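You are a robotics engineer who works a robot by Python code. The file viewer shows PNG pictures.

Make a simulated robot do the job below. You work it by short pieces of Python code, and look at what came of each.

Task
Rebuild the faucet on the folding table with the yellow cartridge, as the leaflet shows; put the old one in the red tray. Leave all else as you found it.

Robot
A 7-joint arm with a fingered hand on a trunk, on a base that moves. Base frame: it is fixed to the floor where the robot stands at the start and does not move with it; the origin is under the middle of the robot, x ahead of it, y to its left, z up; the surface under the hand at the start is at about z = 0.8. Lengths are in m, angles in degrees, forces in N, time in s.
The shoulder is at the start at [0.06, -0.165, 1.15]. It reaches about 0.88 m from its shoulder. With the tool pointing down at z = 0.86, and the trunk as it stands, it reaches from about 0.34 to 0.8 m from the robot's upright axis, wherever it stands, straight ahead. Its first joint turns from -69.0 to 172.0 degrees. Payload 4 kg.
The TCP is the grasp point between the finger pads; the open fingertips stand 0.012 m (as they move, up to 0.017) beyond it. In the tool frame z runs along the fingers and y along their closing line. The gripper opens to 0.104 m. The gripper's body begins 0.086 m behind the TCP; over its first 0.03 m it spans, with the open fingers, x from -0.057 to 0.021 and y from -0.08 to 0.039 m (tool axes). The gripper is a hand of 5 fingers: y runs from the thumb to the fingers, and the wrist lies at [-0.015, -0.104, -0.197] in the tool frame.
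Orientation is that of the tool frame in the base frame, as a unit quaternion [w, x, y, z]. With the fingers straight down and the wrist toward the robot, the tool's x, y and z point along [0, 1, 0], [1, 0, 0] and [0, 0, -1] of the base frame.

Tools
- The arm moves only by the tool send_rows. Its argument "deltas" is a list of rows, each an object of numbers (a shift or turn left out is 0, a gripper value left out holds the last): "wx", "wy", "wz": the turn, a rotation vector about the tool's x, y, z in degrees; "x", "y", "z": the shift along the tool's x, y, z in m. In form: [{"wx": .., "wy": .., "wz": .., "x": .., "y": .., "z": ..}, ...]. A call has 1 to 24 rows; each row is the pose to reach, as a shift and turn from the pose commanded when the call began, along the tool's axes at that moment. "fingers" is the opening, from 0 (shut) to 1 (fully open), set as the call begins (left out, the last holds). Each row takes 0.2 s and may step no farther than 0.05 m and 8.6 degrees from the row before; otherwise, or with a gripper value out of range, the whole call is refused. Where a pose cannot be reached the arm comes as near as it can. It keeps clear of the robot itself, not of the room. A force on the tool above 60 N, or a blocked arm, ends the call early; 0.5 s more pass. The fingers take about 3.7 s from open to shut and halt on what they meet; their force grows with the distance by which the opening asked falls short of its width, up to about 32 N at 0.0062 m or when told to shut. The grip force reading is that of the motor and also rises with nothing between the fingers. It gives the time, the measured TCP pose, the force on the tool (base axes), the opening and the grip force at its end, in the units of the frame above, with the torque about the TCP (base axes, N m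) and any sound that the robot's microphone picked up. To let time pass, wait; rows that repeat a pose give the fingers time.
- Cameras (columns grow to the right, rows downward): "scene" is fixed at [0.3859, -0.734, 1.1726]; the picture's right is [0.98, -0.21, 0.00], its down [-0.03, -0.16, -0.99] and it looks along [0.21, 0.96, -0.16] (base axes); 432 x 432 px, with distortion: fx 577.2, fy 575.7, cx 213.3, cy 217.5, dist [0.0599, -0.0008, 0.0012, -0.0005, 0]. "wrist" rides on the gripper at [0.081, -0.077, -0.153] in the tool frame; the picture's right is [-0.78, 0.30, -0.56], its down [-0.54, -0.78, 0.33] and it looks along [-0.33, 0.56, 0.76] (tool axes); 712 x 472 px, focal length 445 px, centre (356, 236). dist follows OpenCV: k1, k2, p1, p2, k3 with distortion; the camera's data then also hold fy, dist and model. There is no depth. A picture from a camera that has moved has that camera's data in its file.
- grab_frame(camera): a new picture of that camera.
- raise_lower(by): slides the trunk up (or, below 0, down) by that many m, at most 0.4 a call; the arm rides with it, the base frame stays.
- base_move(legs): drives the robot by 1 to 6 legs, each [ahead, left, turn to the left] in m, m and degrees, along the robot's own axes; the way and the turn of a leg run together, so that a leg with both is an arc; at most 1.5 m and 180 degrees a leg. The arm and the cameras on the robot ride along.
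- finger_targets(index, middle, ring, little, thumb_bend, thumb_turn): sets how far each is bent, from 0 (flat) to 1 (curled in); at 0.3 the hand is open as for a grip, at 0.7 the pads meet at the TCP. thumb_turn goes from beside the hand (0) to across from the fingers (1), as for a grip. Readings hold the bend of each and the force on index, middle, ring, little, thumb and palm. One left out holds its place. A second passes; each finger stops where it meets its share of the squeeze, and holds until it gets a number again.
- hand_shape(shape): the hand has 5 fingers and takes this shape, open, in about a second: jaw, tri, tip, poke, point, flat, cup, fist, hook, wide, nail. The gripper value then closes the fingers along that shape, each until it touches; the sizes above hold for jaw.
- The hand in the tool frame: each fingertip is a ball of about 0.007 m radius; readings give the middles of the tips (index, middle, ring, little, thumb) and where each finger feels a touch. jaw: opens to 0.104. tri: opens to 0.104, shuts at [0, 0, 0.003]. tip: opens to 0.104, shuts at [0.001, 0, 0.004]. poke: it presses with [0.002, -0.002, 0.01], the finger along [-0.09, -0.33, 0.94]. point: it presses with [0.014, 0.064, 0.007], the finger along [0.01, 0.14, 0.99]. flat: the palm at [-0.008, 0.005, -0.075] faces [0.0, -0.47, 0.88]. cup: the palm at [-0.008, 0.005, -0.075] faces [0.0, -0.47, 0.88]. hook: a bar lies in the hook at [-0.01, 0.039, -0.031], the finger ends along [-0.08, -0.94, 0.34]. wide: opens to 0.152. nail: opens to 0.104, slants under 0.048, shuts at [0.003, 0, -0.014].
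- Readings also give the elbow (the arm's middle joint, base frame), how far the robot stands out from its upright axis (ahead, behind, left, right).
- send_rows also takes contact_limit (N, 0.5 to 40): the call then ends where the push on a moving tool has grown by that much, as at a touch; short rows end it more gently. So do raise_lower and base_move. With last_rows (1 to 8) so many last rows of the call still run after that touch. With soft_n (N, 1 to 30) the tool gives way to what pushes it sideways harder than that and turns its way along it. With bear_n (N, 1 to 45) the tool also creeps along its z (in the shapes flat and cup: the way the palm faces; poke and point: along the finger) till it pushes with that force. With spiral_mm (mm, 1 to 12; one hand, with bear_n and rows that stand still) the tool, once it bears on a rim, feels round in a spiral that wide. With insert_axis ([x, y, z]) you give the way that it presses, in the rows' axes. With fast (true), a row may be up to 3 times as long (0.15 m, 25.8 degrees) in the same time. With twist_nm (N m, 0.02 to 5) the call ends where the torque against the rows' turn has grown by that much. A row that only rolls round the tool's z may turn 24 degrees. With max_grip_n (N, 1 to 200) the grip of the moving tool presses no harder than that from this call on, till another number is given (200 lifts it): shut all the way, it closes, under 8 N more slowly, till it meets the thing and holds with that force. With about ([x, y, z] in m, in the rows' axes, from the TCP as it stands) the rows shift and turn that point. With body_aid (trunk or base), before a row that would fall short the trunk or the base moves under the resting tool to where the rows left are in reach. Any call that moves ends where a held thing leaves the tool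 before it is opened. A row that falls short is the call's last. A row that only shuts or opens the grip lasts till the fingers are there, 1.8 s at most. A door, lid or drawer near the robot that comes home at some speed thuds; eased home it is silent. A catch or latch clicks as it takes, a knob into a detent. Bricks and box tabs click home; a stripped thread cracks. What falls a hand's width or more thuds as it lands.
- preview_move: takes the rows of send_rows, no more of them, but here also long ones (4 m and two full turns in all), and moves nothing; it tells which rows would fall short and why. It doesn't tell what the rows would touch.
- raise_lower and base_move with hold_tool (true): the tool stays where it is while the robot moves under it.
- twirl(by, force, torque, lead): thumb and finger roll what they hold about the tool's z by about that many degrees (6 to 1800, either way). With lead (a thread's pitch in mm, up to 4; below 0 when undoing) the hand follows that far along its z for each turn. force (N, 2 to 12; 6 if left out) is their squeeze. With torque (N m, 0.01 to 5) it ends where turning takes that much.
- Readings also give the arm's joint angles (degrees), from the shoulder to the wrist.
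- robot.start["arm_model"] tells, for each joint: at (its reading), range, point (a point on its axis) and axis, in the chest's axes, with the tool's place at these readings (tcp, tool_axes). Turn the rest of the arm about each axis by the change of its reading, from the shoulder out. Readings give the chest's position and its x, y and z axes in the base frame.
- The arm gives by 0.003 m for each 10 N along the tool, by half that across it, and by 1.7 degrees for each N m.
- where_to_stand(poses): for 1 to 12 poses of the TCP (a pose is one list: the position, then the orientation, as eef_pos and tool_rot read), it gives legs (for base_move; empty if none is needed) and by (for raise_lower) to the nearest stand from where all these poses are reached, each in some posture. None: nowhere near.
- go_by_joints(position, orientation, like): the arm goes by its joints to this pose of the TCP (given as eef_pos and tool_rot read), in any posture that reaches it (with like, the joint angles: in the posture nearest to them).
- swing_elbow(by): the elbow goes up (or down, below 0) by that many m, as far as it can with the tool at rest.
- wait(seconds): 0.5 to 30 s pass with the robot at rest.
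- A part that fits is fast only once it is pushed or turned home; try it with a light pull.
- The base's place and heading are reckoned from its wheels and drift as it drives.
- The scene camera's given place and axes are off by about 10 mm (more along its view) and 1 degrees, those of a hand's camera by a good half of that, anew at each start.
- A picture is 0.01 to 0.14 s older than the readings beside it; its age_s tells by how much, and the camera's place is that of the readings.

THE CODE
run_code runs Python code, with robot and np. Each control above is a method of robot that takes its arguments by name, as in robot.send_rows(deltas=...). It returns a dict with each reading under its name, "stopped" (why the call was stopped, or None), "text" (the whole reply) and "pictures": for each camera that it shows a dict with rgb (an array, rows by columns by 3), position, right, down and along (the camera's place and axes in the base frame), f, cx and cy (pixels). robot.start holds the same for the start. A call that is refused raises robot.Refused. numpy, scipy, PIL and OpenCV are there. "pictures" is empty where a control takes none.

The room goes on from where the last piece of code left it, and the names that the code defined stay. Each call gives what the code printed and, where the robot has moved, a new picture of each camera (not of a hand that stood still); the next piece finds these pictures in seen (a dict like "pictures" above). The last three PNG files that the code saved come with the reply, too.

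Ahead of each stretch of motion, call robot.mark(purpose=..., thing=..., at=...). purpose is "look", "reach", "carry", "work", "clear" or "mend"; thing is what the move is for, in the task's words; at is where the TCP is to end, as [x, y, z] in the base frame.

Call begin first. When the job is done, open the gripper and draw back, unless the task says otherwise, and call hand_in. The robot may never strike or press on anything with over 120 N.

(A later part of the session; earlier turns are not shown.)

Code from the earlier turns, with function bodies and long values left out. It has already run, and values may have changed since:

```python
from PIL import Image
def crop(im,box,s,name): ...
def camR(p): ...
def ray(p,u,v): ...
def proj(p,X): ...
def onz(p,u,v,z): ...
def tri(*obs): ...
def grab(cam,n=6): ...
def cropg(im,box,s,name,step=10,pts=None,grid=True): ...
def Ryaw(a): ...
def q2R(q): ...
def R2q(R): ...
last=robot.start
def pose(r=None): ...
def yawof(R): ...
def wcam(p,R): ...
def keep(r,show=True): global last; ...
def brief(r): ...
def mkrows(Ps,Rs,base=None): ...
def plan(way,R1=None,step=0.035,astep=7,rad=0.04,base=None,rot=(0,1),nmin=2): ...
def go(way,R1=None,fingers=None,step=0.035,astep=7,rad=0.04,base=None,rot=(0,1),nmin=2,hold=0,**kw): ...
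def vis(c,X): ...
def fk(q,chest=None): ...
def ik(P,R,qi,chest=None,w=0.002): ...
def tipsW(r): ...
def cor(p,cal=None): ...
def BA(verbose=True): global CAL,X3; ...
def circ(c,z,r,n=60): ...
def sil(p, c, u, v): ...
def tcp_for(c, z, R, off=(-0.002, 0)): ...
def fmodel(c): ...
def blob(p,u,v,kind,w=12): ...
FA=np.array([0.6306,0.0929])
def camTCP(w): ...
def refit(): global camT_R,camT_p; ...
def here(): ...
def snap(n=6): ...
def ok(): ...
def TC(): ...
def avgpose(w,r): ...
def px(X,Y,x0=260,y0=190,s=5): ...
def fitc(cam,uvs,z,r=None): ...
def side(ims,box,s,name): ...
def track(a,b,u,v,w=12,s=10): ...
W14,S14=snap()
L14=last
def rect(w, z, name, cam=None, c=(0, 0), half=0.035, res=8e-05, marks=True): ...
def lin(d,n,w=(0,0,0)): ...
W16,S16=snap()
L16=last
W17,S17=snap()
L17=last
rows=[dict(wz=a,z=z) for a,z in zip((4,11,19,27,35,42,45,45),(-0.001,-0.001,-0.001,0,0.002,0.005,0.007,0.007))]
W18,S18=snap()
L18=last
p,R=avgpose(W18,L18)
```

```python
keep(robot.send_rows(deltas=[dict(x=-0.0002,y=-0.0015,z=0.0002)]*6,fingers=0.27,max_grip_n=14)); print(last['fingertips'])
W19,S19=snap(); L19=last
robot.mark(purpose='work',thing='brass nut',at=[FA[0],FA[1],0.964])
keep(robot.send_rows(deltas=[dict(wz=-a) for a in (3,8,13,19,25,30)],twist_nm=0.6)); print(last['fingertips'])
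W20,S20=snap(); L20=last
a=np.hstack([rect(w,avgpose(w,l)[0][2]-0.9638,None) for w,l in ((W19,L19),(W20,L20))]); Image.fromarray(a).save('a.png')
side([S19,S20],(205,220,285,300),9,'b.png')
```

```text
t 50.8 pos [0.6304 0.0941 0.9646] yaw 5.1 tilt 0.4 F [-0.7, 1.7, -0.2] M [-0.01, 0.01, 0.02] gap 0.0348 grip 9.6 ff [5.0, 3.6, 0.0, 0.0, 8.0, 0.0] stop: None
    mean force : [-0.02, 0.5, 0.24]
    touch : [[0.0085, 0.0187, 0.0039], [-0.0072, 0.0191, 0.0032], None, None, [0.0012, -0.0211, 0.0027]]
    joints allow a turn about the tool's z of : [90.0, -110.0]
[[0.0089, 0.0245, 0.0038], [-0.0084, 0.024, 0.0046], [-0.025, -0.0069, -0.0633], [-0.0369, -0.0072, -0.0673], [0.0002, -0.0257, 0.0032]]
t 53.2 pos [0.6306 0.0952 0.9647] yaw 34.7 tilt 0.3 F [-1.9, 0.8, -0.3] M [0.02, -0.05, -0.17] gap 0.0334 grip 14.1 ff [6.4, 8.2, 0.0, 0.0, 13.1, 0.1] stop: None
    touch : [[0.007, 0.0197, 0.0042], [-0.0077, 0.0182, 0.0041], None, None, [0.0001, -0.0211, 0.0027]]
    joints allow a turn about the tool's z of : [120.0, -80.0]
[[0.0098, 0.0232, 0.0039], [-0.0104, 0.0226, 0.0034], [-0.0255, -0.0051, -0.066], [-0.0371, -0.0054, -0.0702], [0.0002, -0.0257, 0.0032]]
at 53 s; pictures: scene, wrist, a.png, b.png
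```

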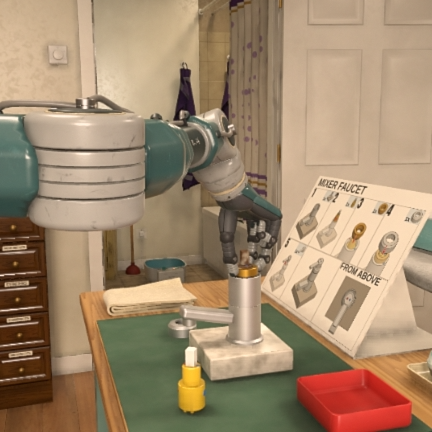

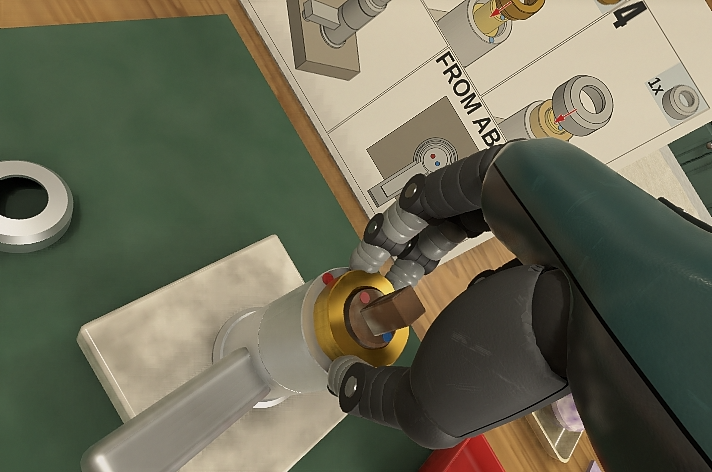

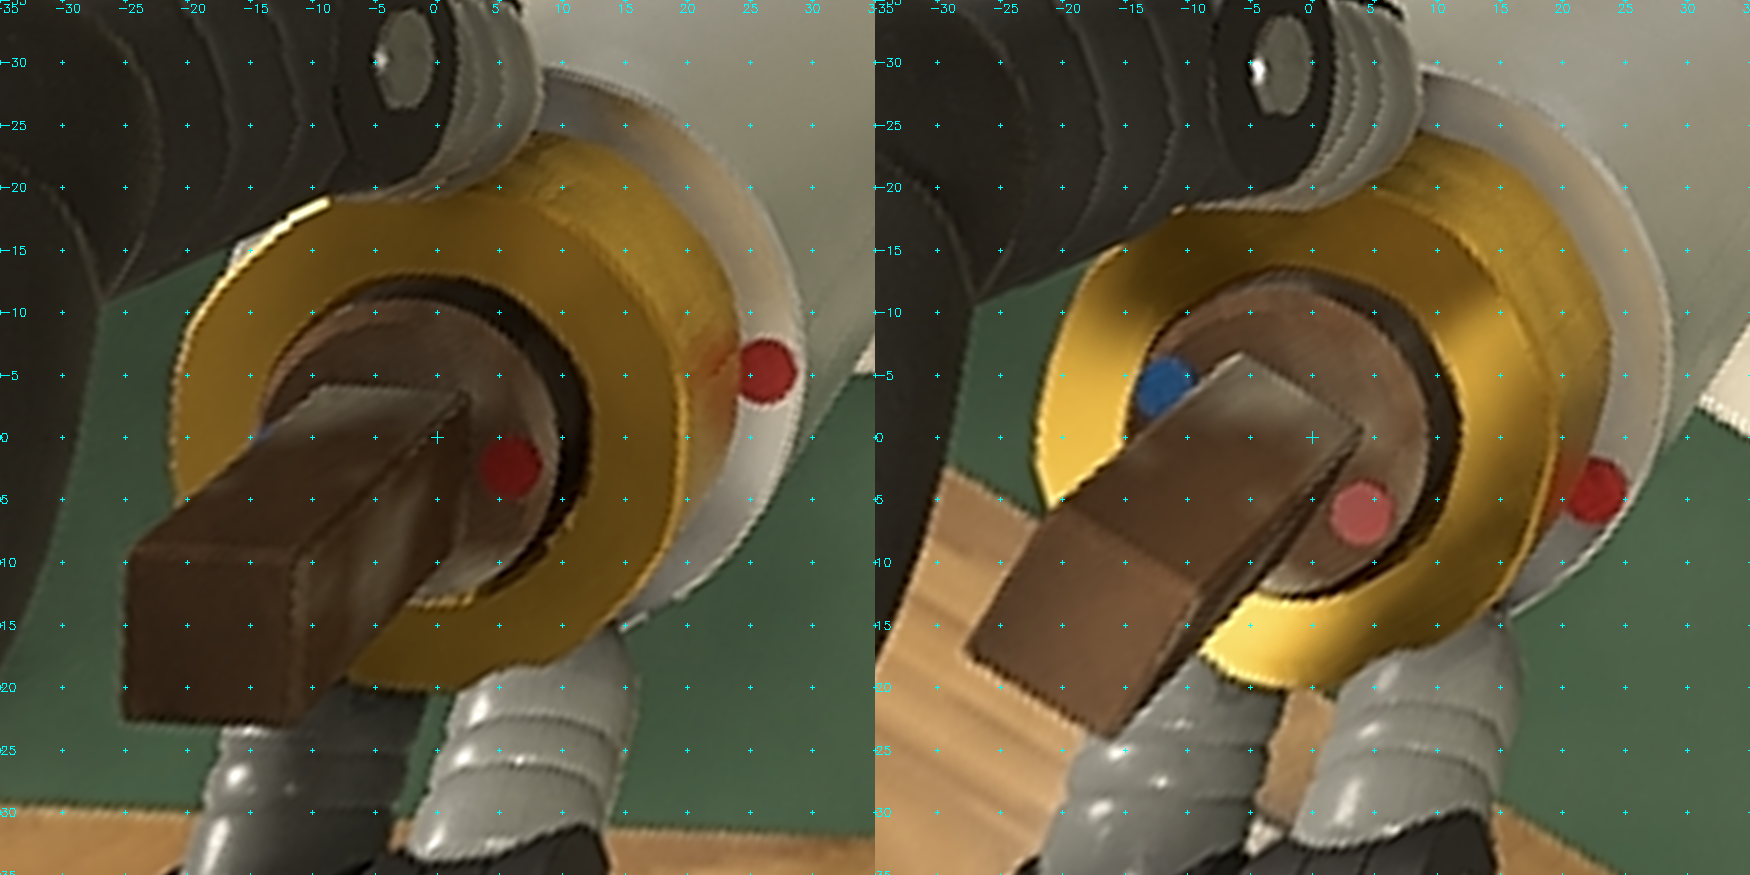

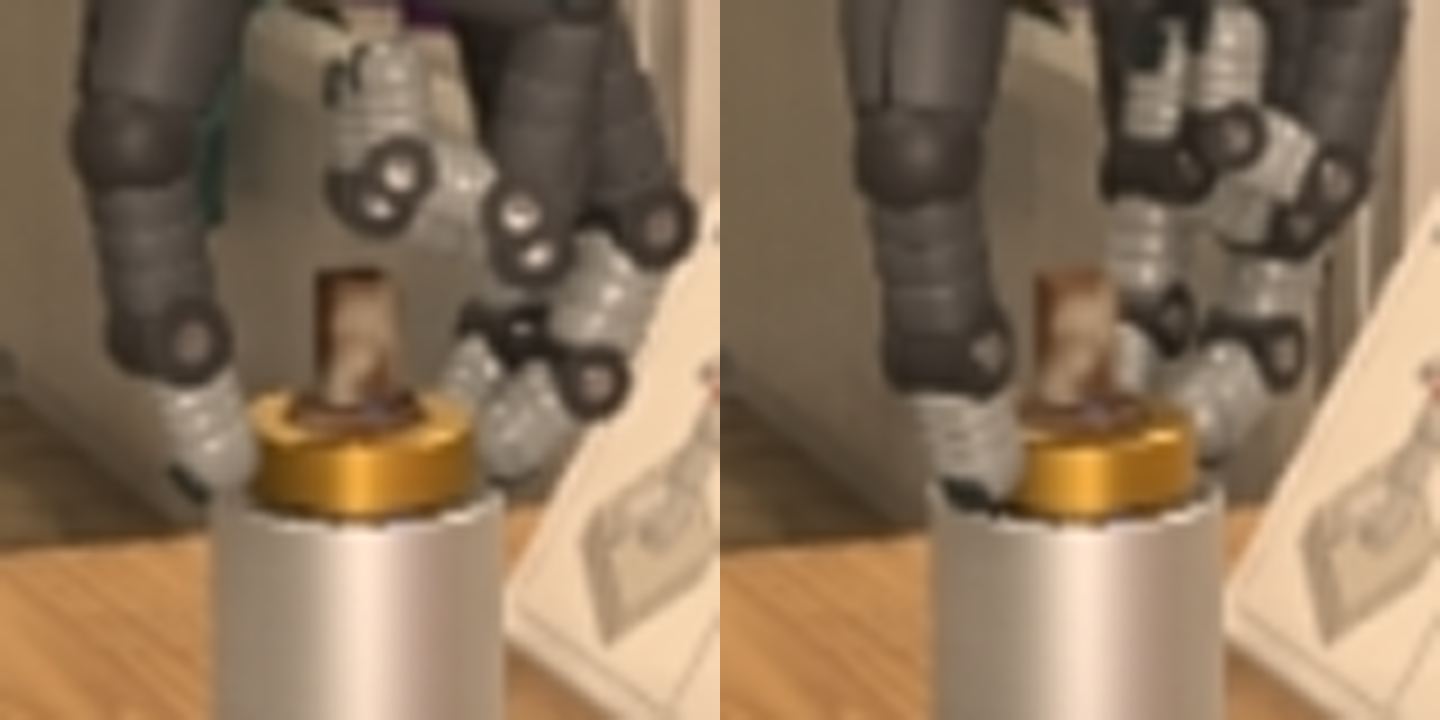

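```python
def wrect(w,l,z,c=FA,half=0.026,res=0.00009):
    p,R=avgpose(w,l); return rect(w,z,None,cam=cor(wcam(p,R)),c=c,half=half,res=res,marks=False)[::-1]
ims=[wrect(w,l,0.9638,c=(0.631,0.094)) for w,l in ((W14,L14),(W16,L16),(W17,L17),(W18,L18),(W19,L19),(W20,L20))]
Image.fromarray(np.vstack([np.hstack(ims[:3]),np.hstack(ims[3:])])).save('a.png')
```

```text
at 53 s; pictures: a.png
```

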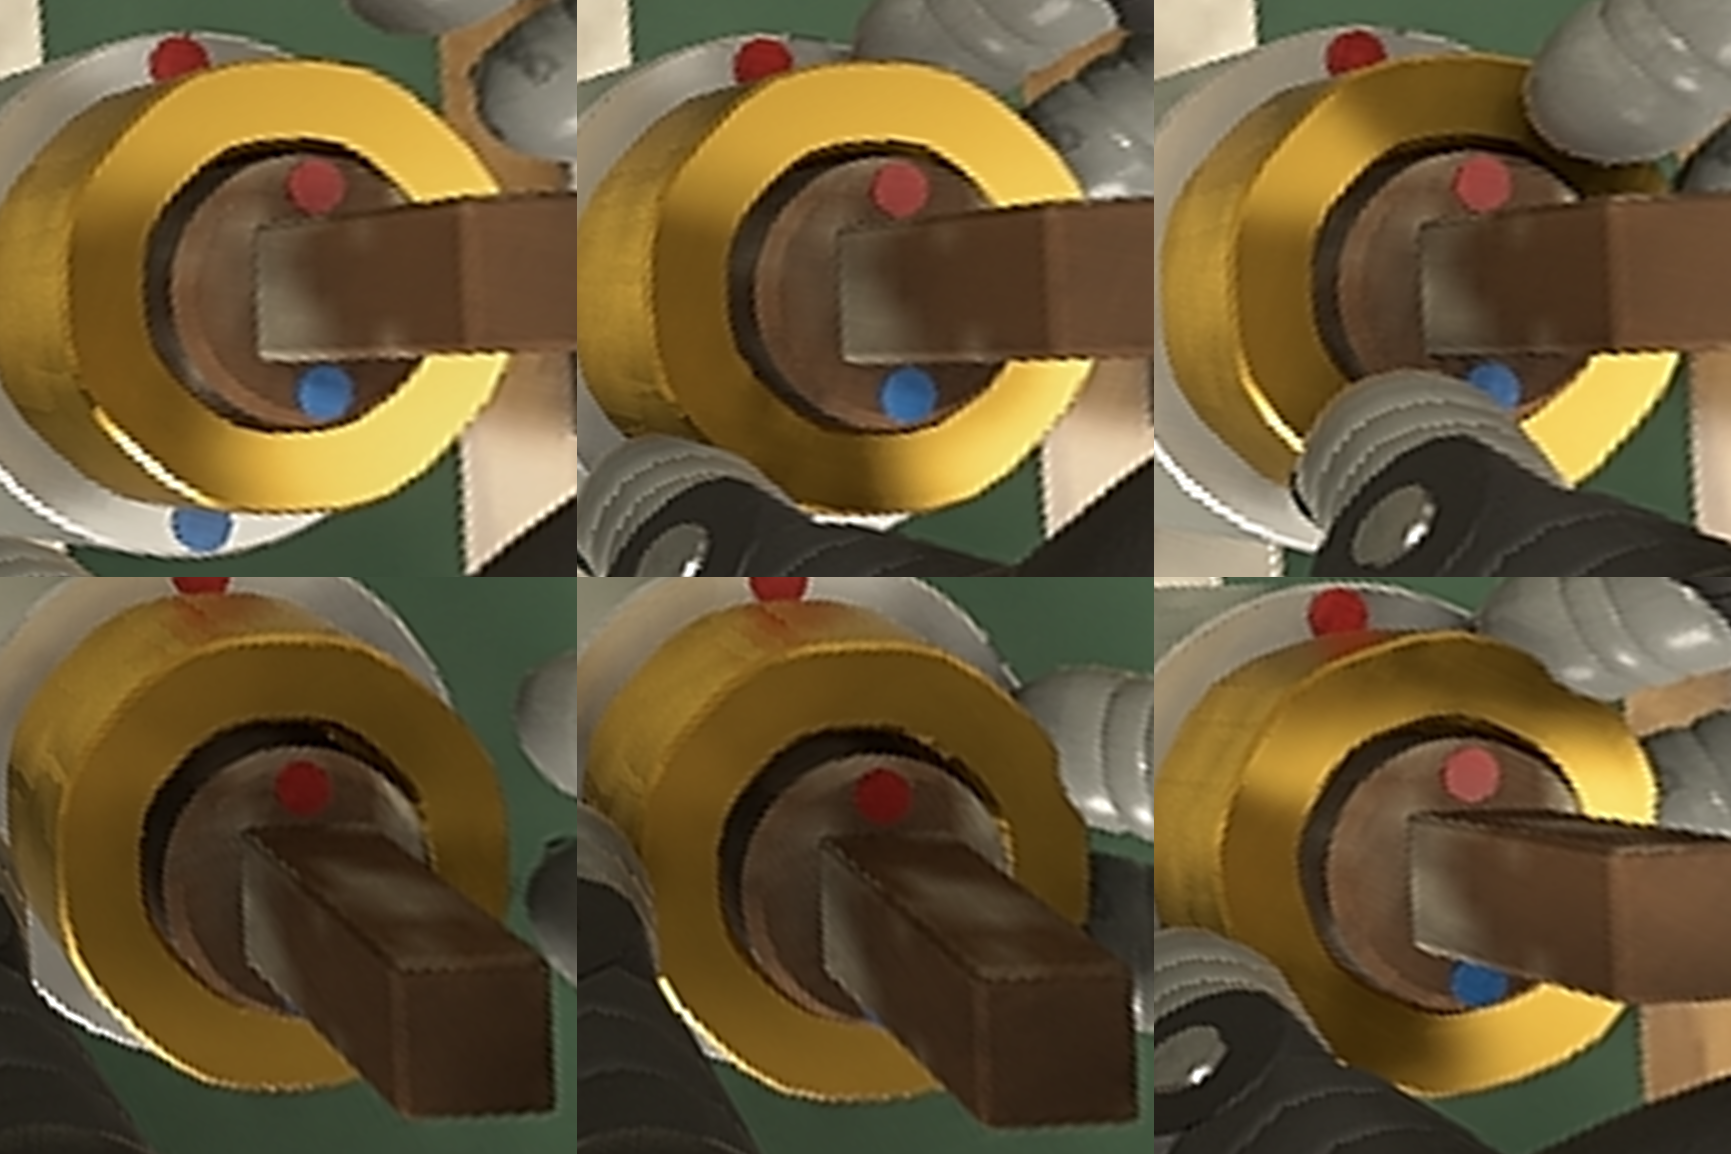

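```python
keep(robot.send_rows(deltas=[dict(wz=-a,z=-0.0008*a/45) for a in (4,11,19,27,35,41,45,45)],twist_nm=0.5)); print(last['fingertips'])
W21,S21=snap(); L21=last
ims=[wrect(w,l,0.9638,c=(0.631,0.094)) for w,l in ((W16,L16),(W20,L20),(W21,L21))]
Image.fromarray(np.hstack(ims)).save('c.png')
a=np.hstack([rect(w,avgpose(w,l)[0][2]-0.9638,None) for w,l in ((W20,L20),(W21,L21))]); Image.fromarray(a).save('a.png')
side([S20,S21],(205,220,285,300),9,'b.png')
```

```text
t 55.0 pos [0.6293 0.0957 0.965 ] yaw 79.9 tilt 0.4 F [-4.0, 3.4, -1.3] M [0.07, 0.04, -0.01] gap 0.0333 grip 14.6 ff [9.4, 8.1, 0.0, 0.1, 11.0, 0.1] stop: None
    touch : [[0.0079, 0.0198, 0.0039], [-0.0067, 0.0197, 0.0038], None, None, [-0.0005, -0.0202, 0.002]]
    joints allow a turn about the tool's z of : [160.0, -40.0]
[[0.0104, 0.0234, 0.0034], [-0.0089, 0.0239, 0.0039], [-0.0255, -0.0051, -0.066], [-0.0371, -0.0054, -0.0702], [-0.0015, -0.0254, 0.002]]
at 55 s; pictures: scene, wrist, c.png, a.png, b.png
```

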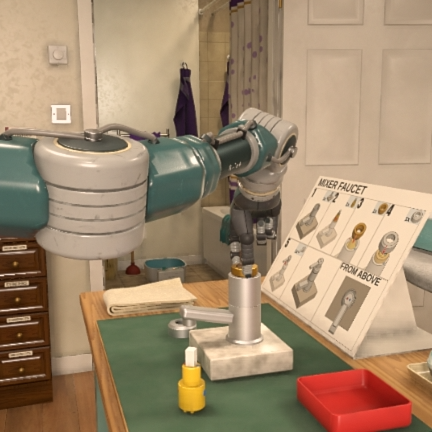

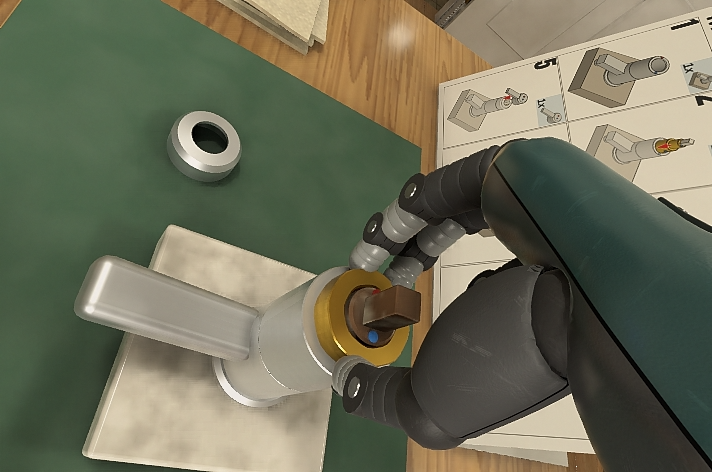

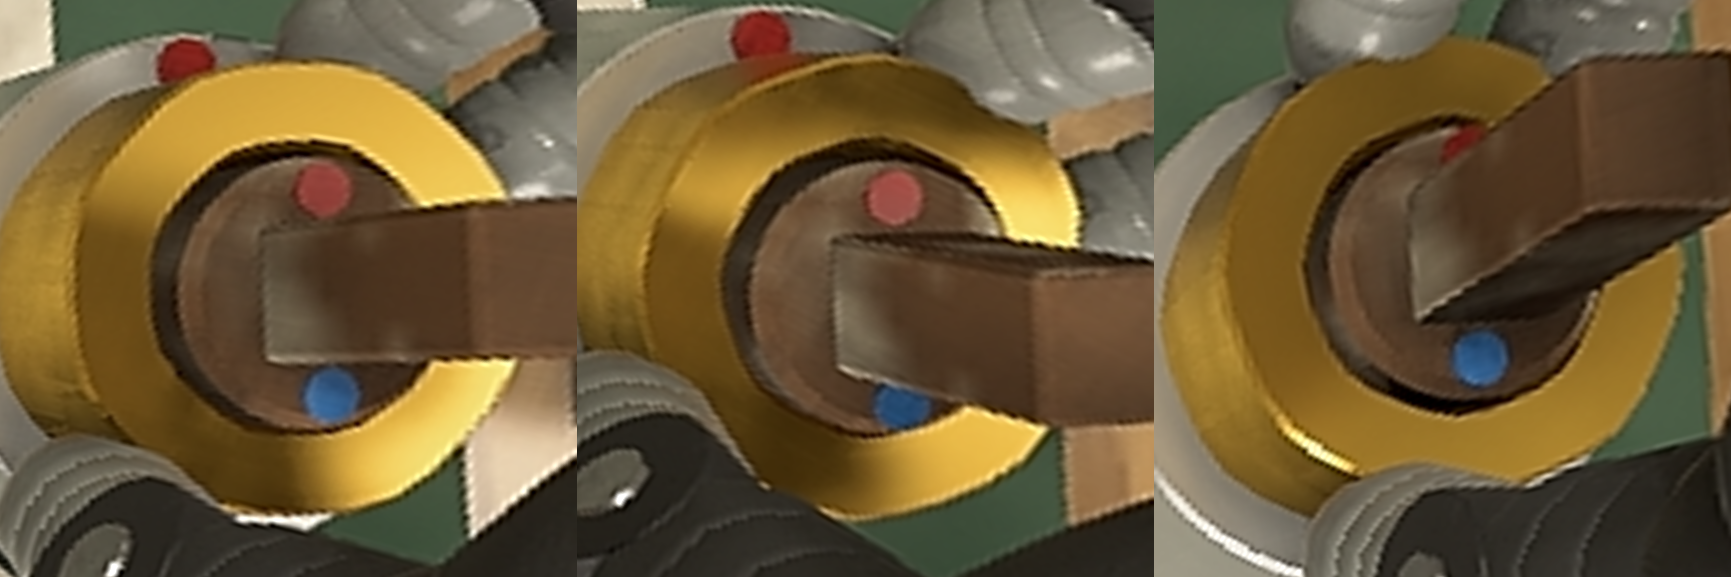

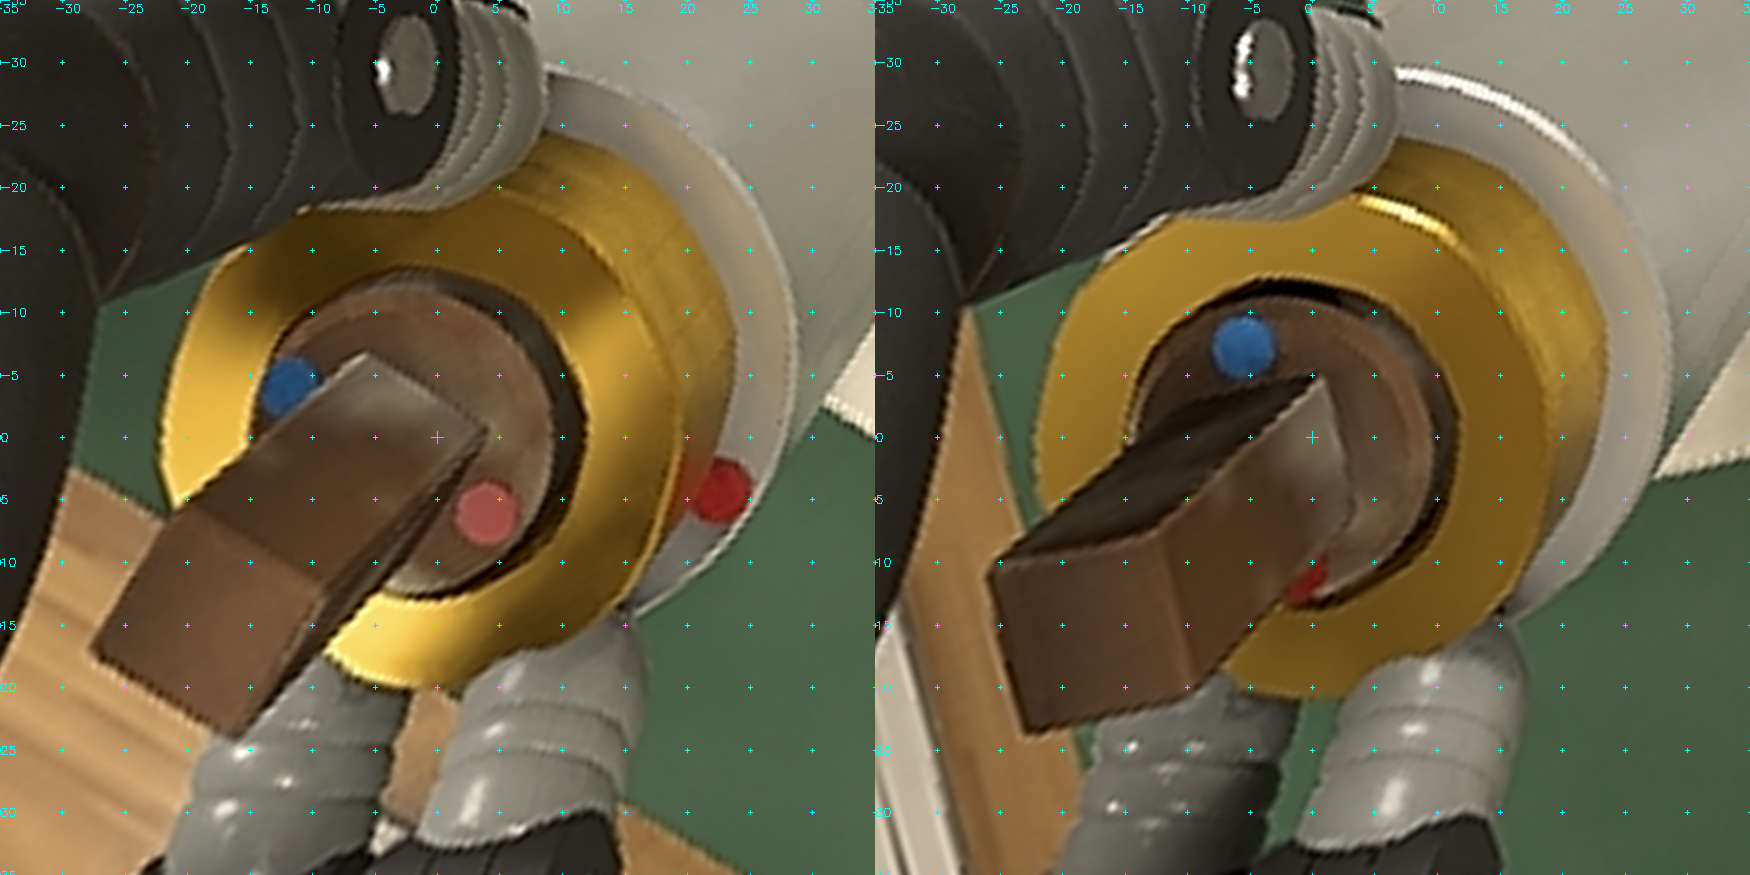

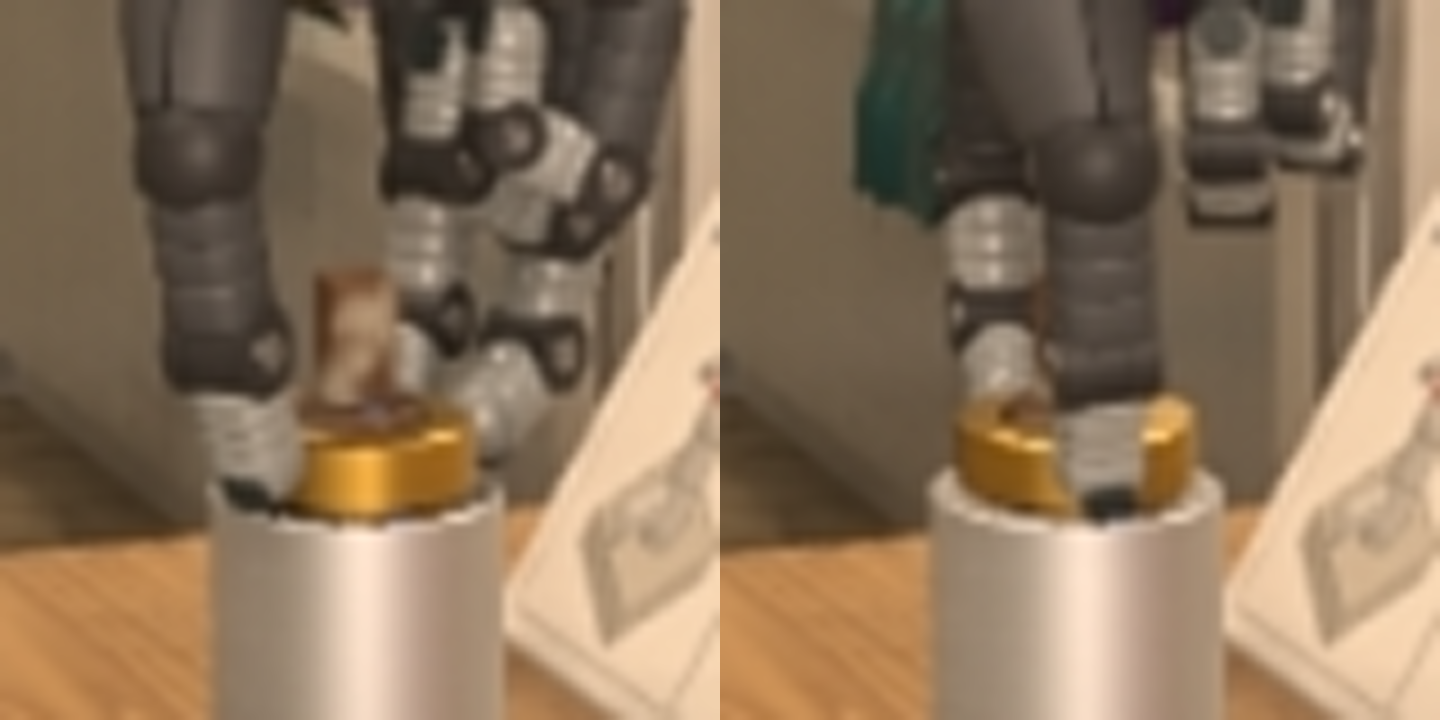

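```python
def wl(dw,R=None):
    R=pose()[1] if R is None else R; d=R.T@np.array(dw,float); return dict(x=float(d[0]),y=float(d[1]),z=float(d[2]))
keep(robot.send_rows(deltas=[wl([-0.001,0.0008,z]) for z in (0.001,0.002,0.0035,0.005,0.007,0.009)],contact_limit=6,max_grip_n=10)); print(last['fingertips'])
W22,S22=snap(); L22=last
side([W21,W22],(260,190,480,430),4,'a.png'); side([S21,S22],(205,220,285,300),9,'b.png')
```

```text
t 56.5 pos [0.6299 0.0947 0.9669] yaw 79.7 tilt 0.3 F [0.7, 1.7, -2.9] M [-0.04, 0.0, 0.01] gap 0.0332 grip 10.0 ff [6.7, 6.5, 0.0, 0.1, 8.2, 0.0] stop: stopped in row 5: the force on the tool changed by as much as was asked; the commanded pose now lies on the row's line, as far along as the tool got
    touch : [[0.0071, 0.0199, 0.0042], [-0.0072, 0.0196, 0.0045], None, None, [-0.0012, -0.0196, 0.0032]]
    joints allow a turn about the tool's z of : [160.0, -40.0]
    stopped in row 5 : the force on the tool changed by as much as was asked; the commanded pose now lies on the row's line, as far along as the tool got
[[0.0104, 0.0234, 0.0034], [-0.0089, 0.0239, 0.0039], [-0.0255, -0.0051, -0.066], [-0.0371, -0.0054, -0.0702], [-0.0013, -0.0249, 0.0025]]
at 56 s; pictures: scene, wrist, a.png, b.png
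```

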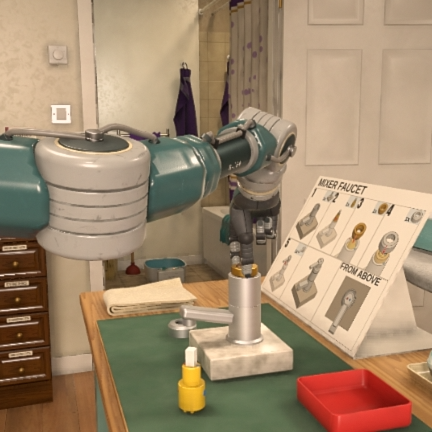

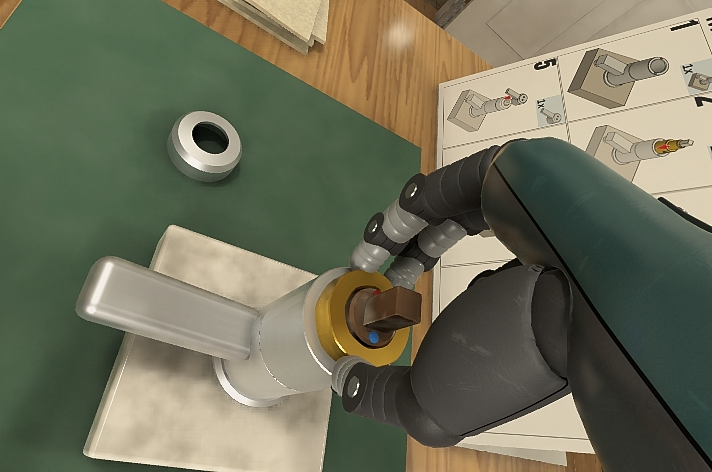

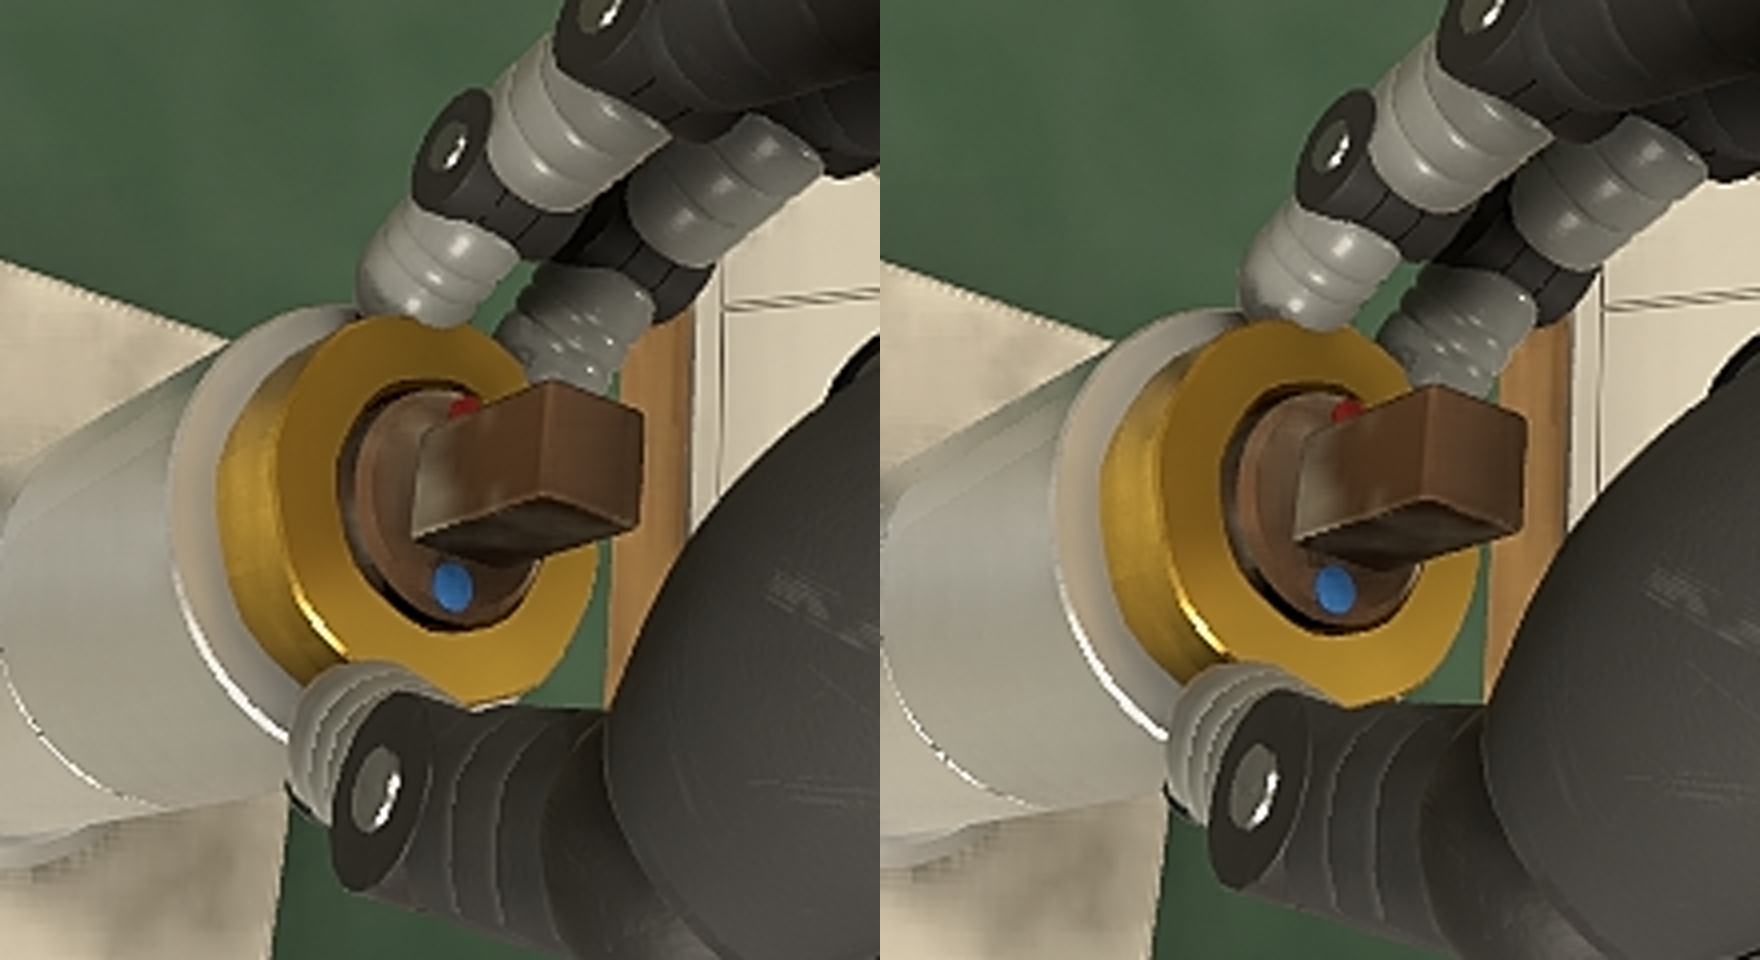

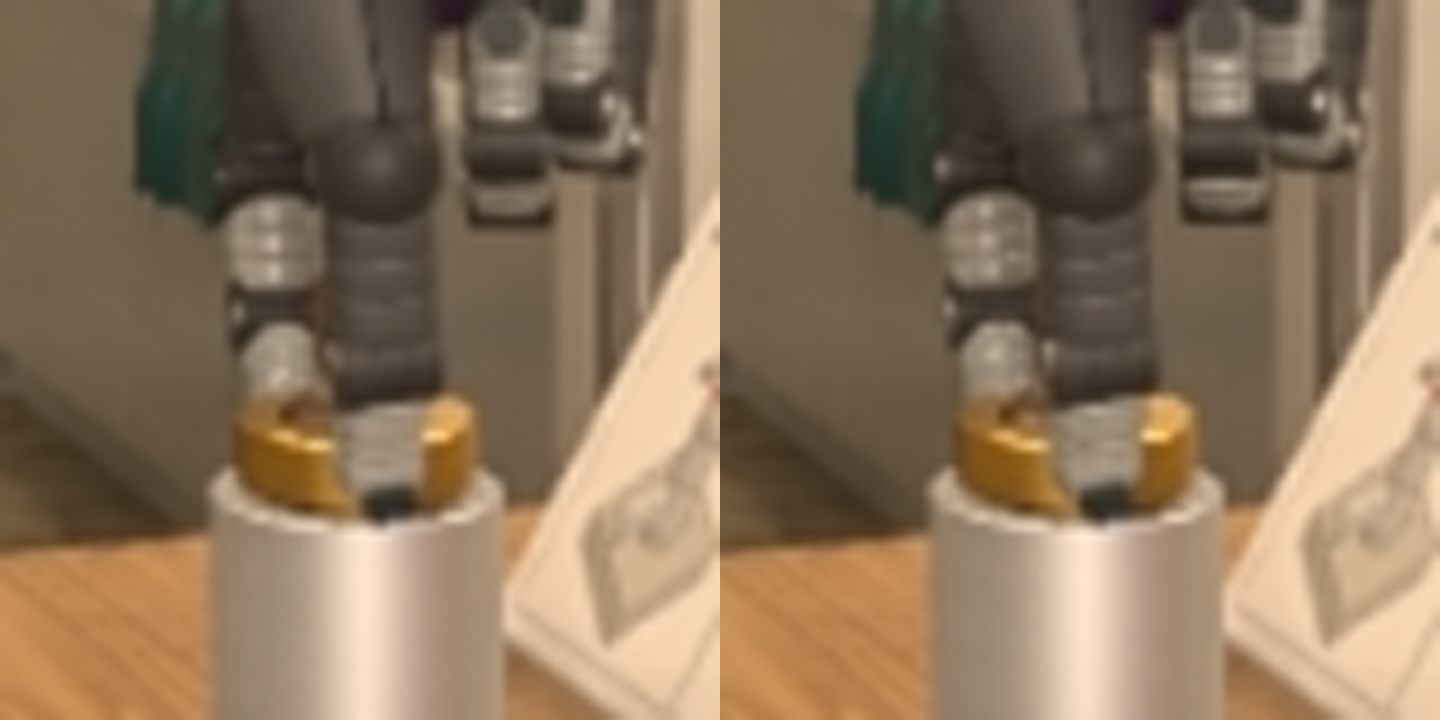

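```python
FA=np.array([0.6312,0.0941])
def prof(n):
    t=(np.arange(n)+.5)/n; v=np.minimum(1,np.minimum(t,1-t)/0.25+0.15); return np.cumsum(v)/v.sum()
def turn(a,dz=0,n=None,**kw):
    # a: yaw change in degrees (anticlockwise from above), dz: rise
    n=n or max(3,int(abs(a)/13)+1)
    return keep(robot.send_rows(deltas=[dict(wz=float(-a*u),z=float(-dz*u)) for u in prof(n)],**kw))
robot.mark(purpose='work',thing='brass nut',at=[FA[0],FA[1],0.965])
turn(25,0.0002,4,twist_nm=0.4); ok()
TOT=100
W23,S23=snap(); L23=last
print(avgpose(W23,L23)[0])
side([W22,W23],(260,190,480,430),4,'a.png'); side([S22,S23],(205,220,285,300),9,'b.png')
print(robot.preview_move(deltas=[dict(wz=float(135*u),z=0.002*u) for u in prof(9)])['text'])
```

```text
t 57.7 pos [0.6308 0.0958 0.9659] yaw 105.1 tilt 0.3 F [-1.6, 1.8, -1.7] M [-0.04, 0.02, -0.02] gap 0.0326 grip 10.4 ff [6.9, 5.3, 0.0, 0.0, 8.0, 0.0] stop: None
    touch : [[0.0067, 0.0205, 0.0035], [-0.0069, 0.0188, 0.003], None, None, [0.0008, -0.0207, 0.003]]
    joints allow a turn about the tool's z of : [190.0, -10.0]
[0.6312 0.0953 0.9667]
every row is in reach
fingertips at the last pose, as now bent (base frame): [[0.655, 0.091, 0.961], [0.646, 0.075, 0.961], [0.613, 0.075, 1.031], [0.607, 0.065, 1.036], [0.608, 0.108, 0.962]]
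at 58 s; pictures: scene, wrist, a.png, b.png
```

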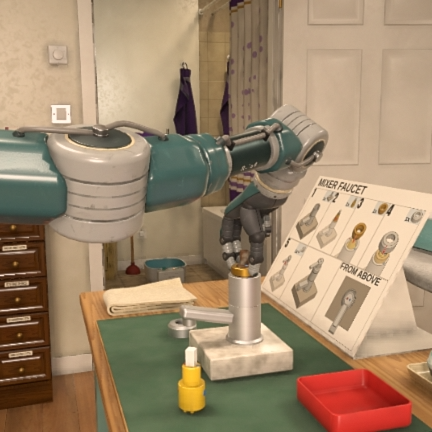

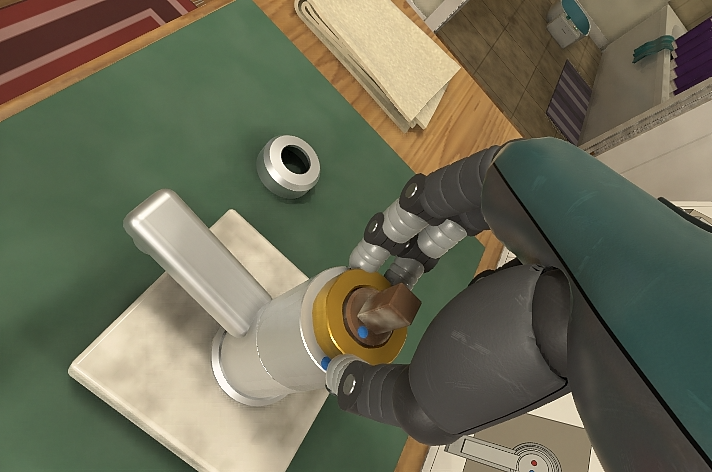

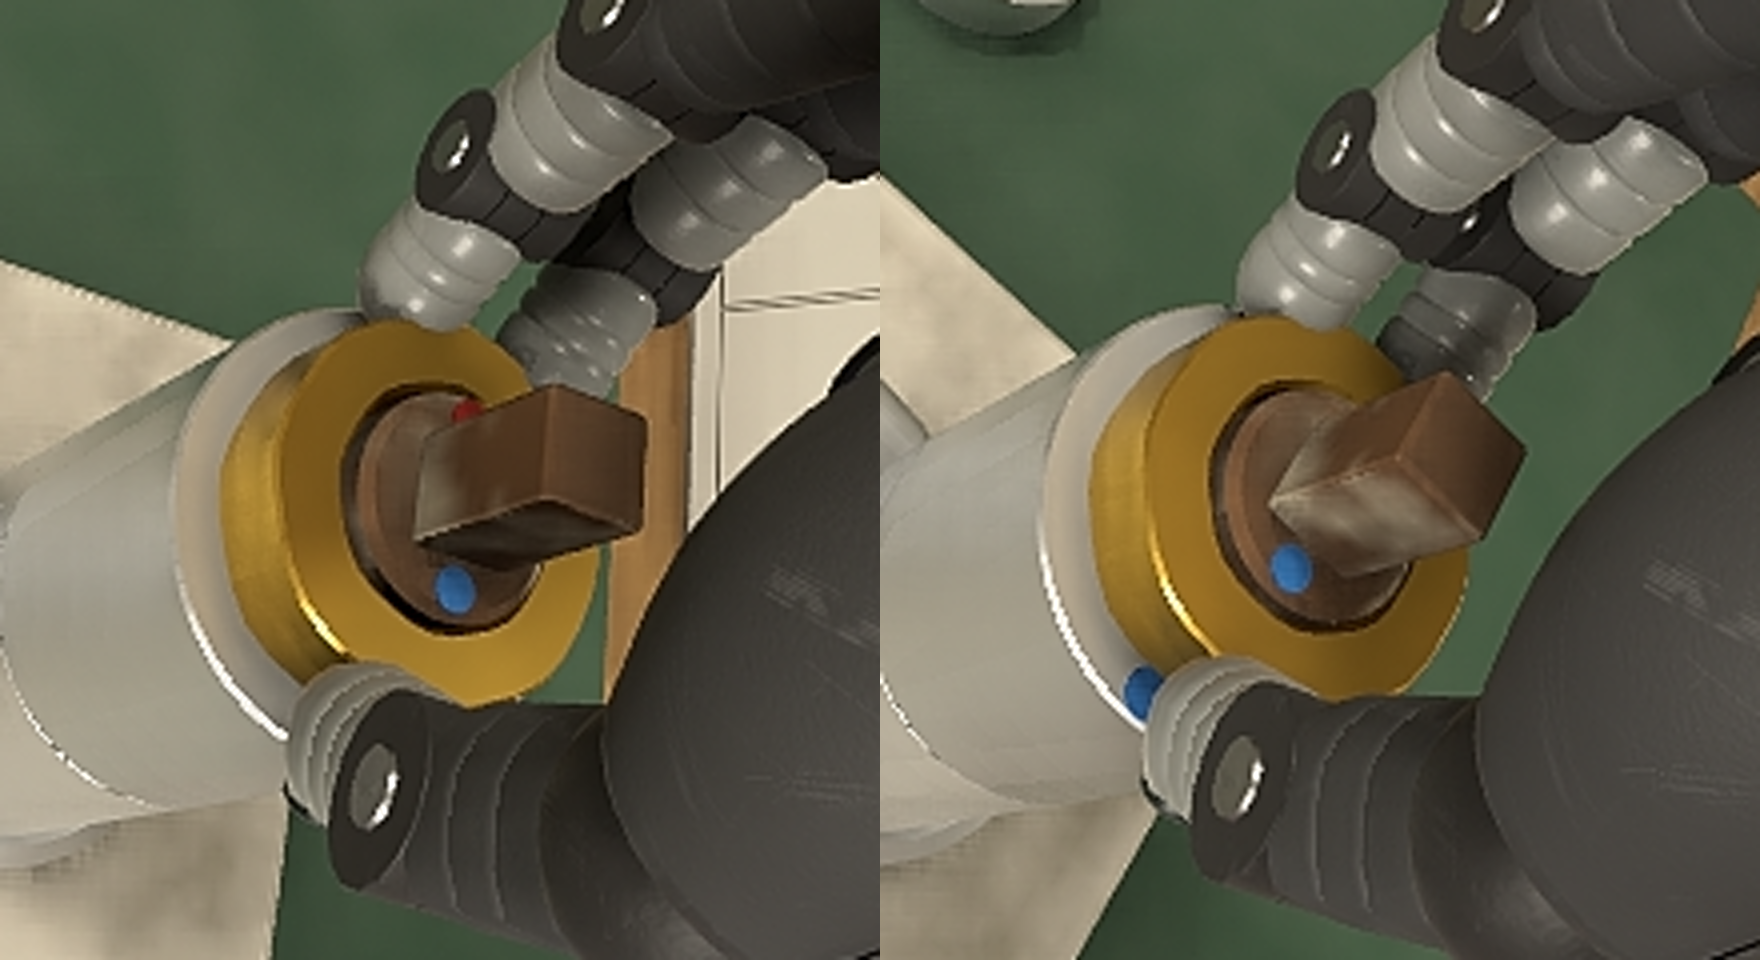

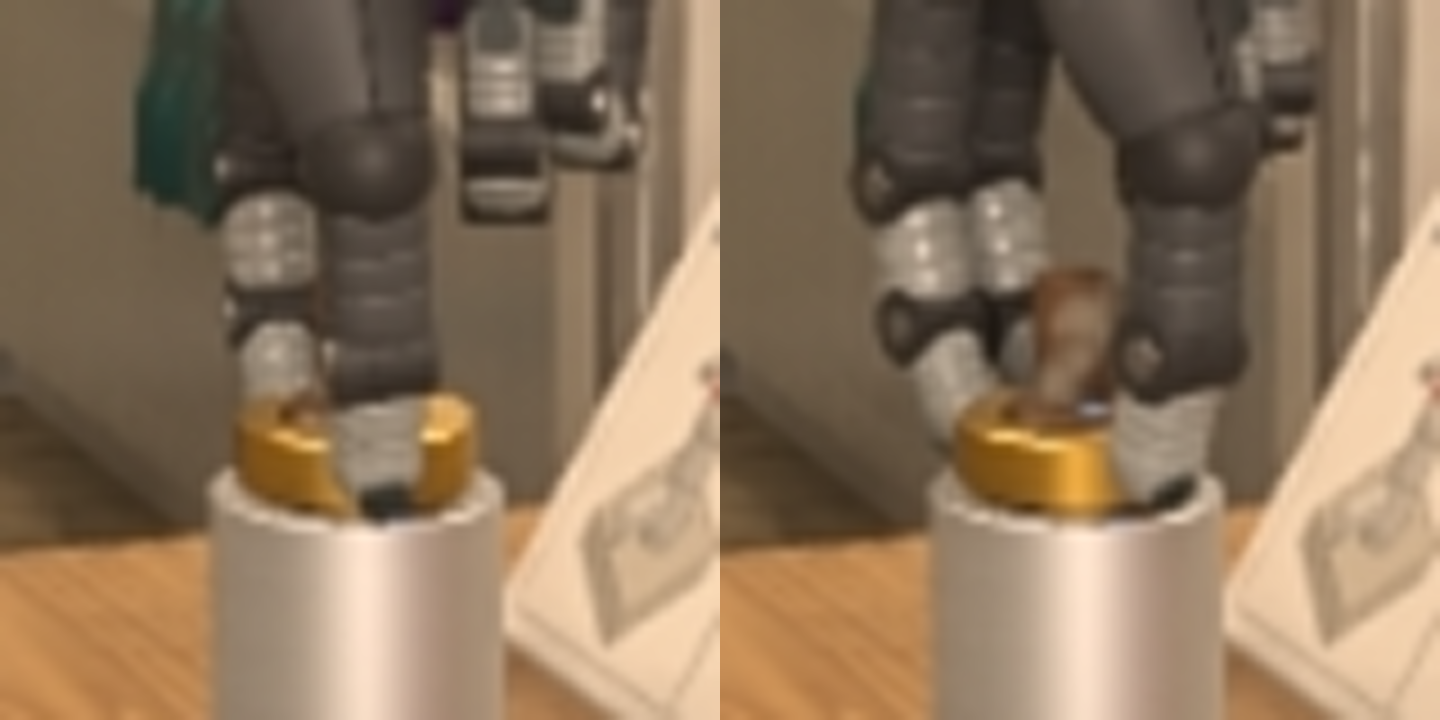

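```python
def windback(a,dw,f=0.45):
    d=wl(dw); n=max(3,int(abs(a)/16)+1)
    first=dict(x=d['x'],y=d['y'],z=d['z'])
    rows=[first]*3+[dict(first,wz=float(-a*u)) for u in prof(n)]
    return keep(robot.send_rows(deltas=rows,fingers=f))
windback(-135,[0,0,-0.0015]); ok()
W24,S24=snap(); L24=last
p,R=avgpose(W24,L24); print(p,R.T@(np.r_[FA,p[2]]-p),last['joint angles'])
_=rect(W24,p[2]-0.9645,'a.png')
side([S18,S24],(205,220,285,300),9,'b.png')
```

```text
t 60.5 pos [0.6291 0.0944 0.9652] yaw -30.2 tilt 0.5 F [-0.1, 0.1, -0.7] M [0.01, -0.01, 0.0] gap 0.0466 grip 0.1 ff [0.1, 0.0, 0.0, 0.0, 0.0, 0.0] stop: None
    joints allow a turn about the tool's z of : [50.0, -150.0]
[0.6289 0.0952 0.9652] [0.0002 0.0025 0.    ] [90.6, 2.5, -90.8, 73.1, 53.7, -95.9, 99.0]
at 60 s; pictures: scene, wrist, a.png, b.png
```

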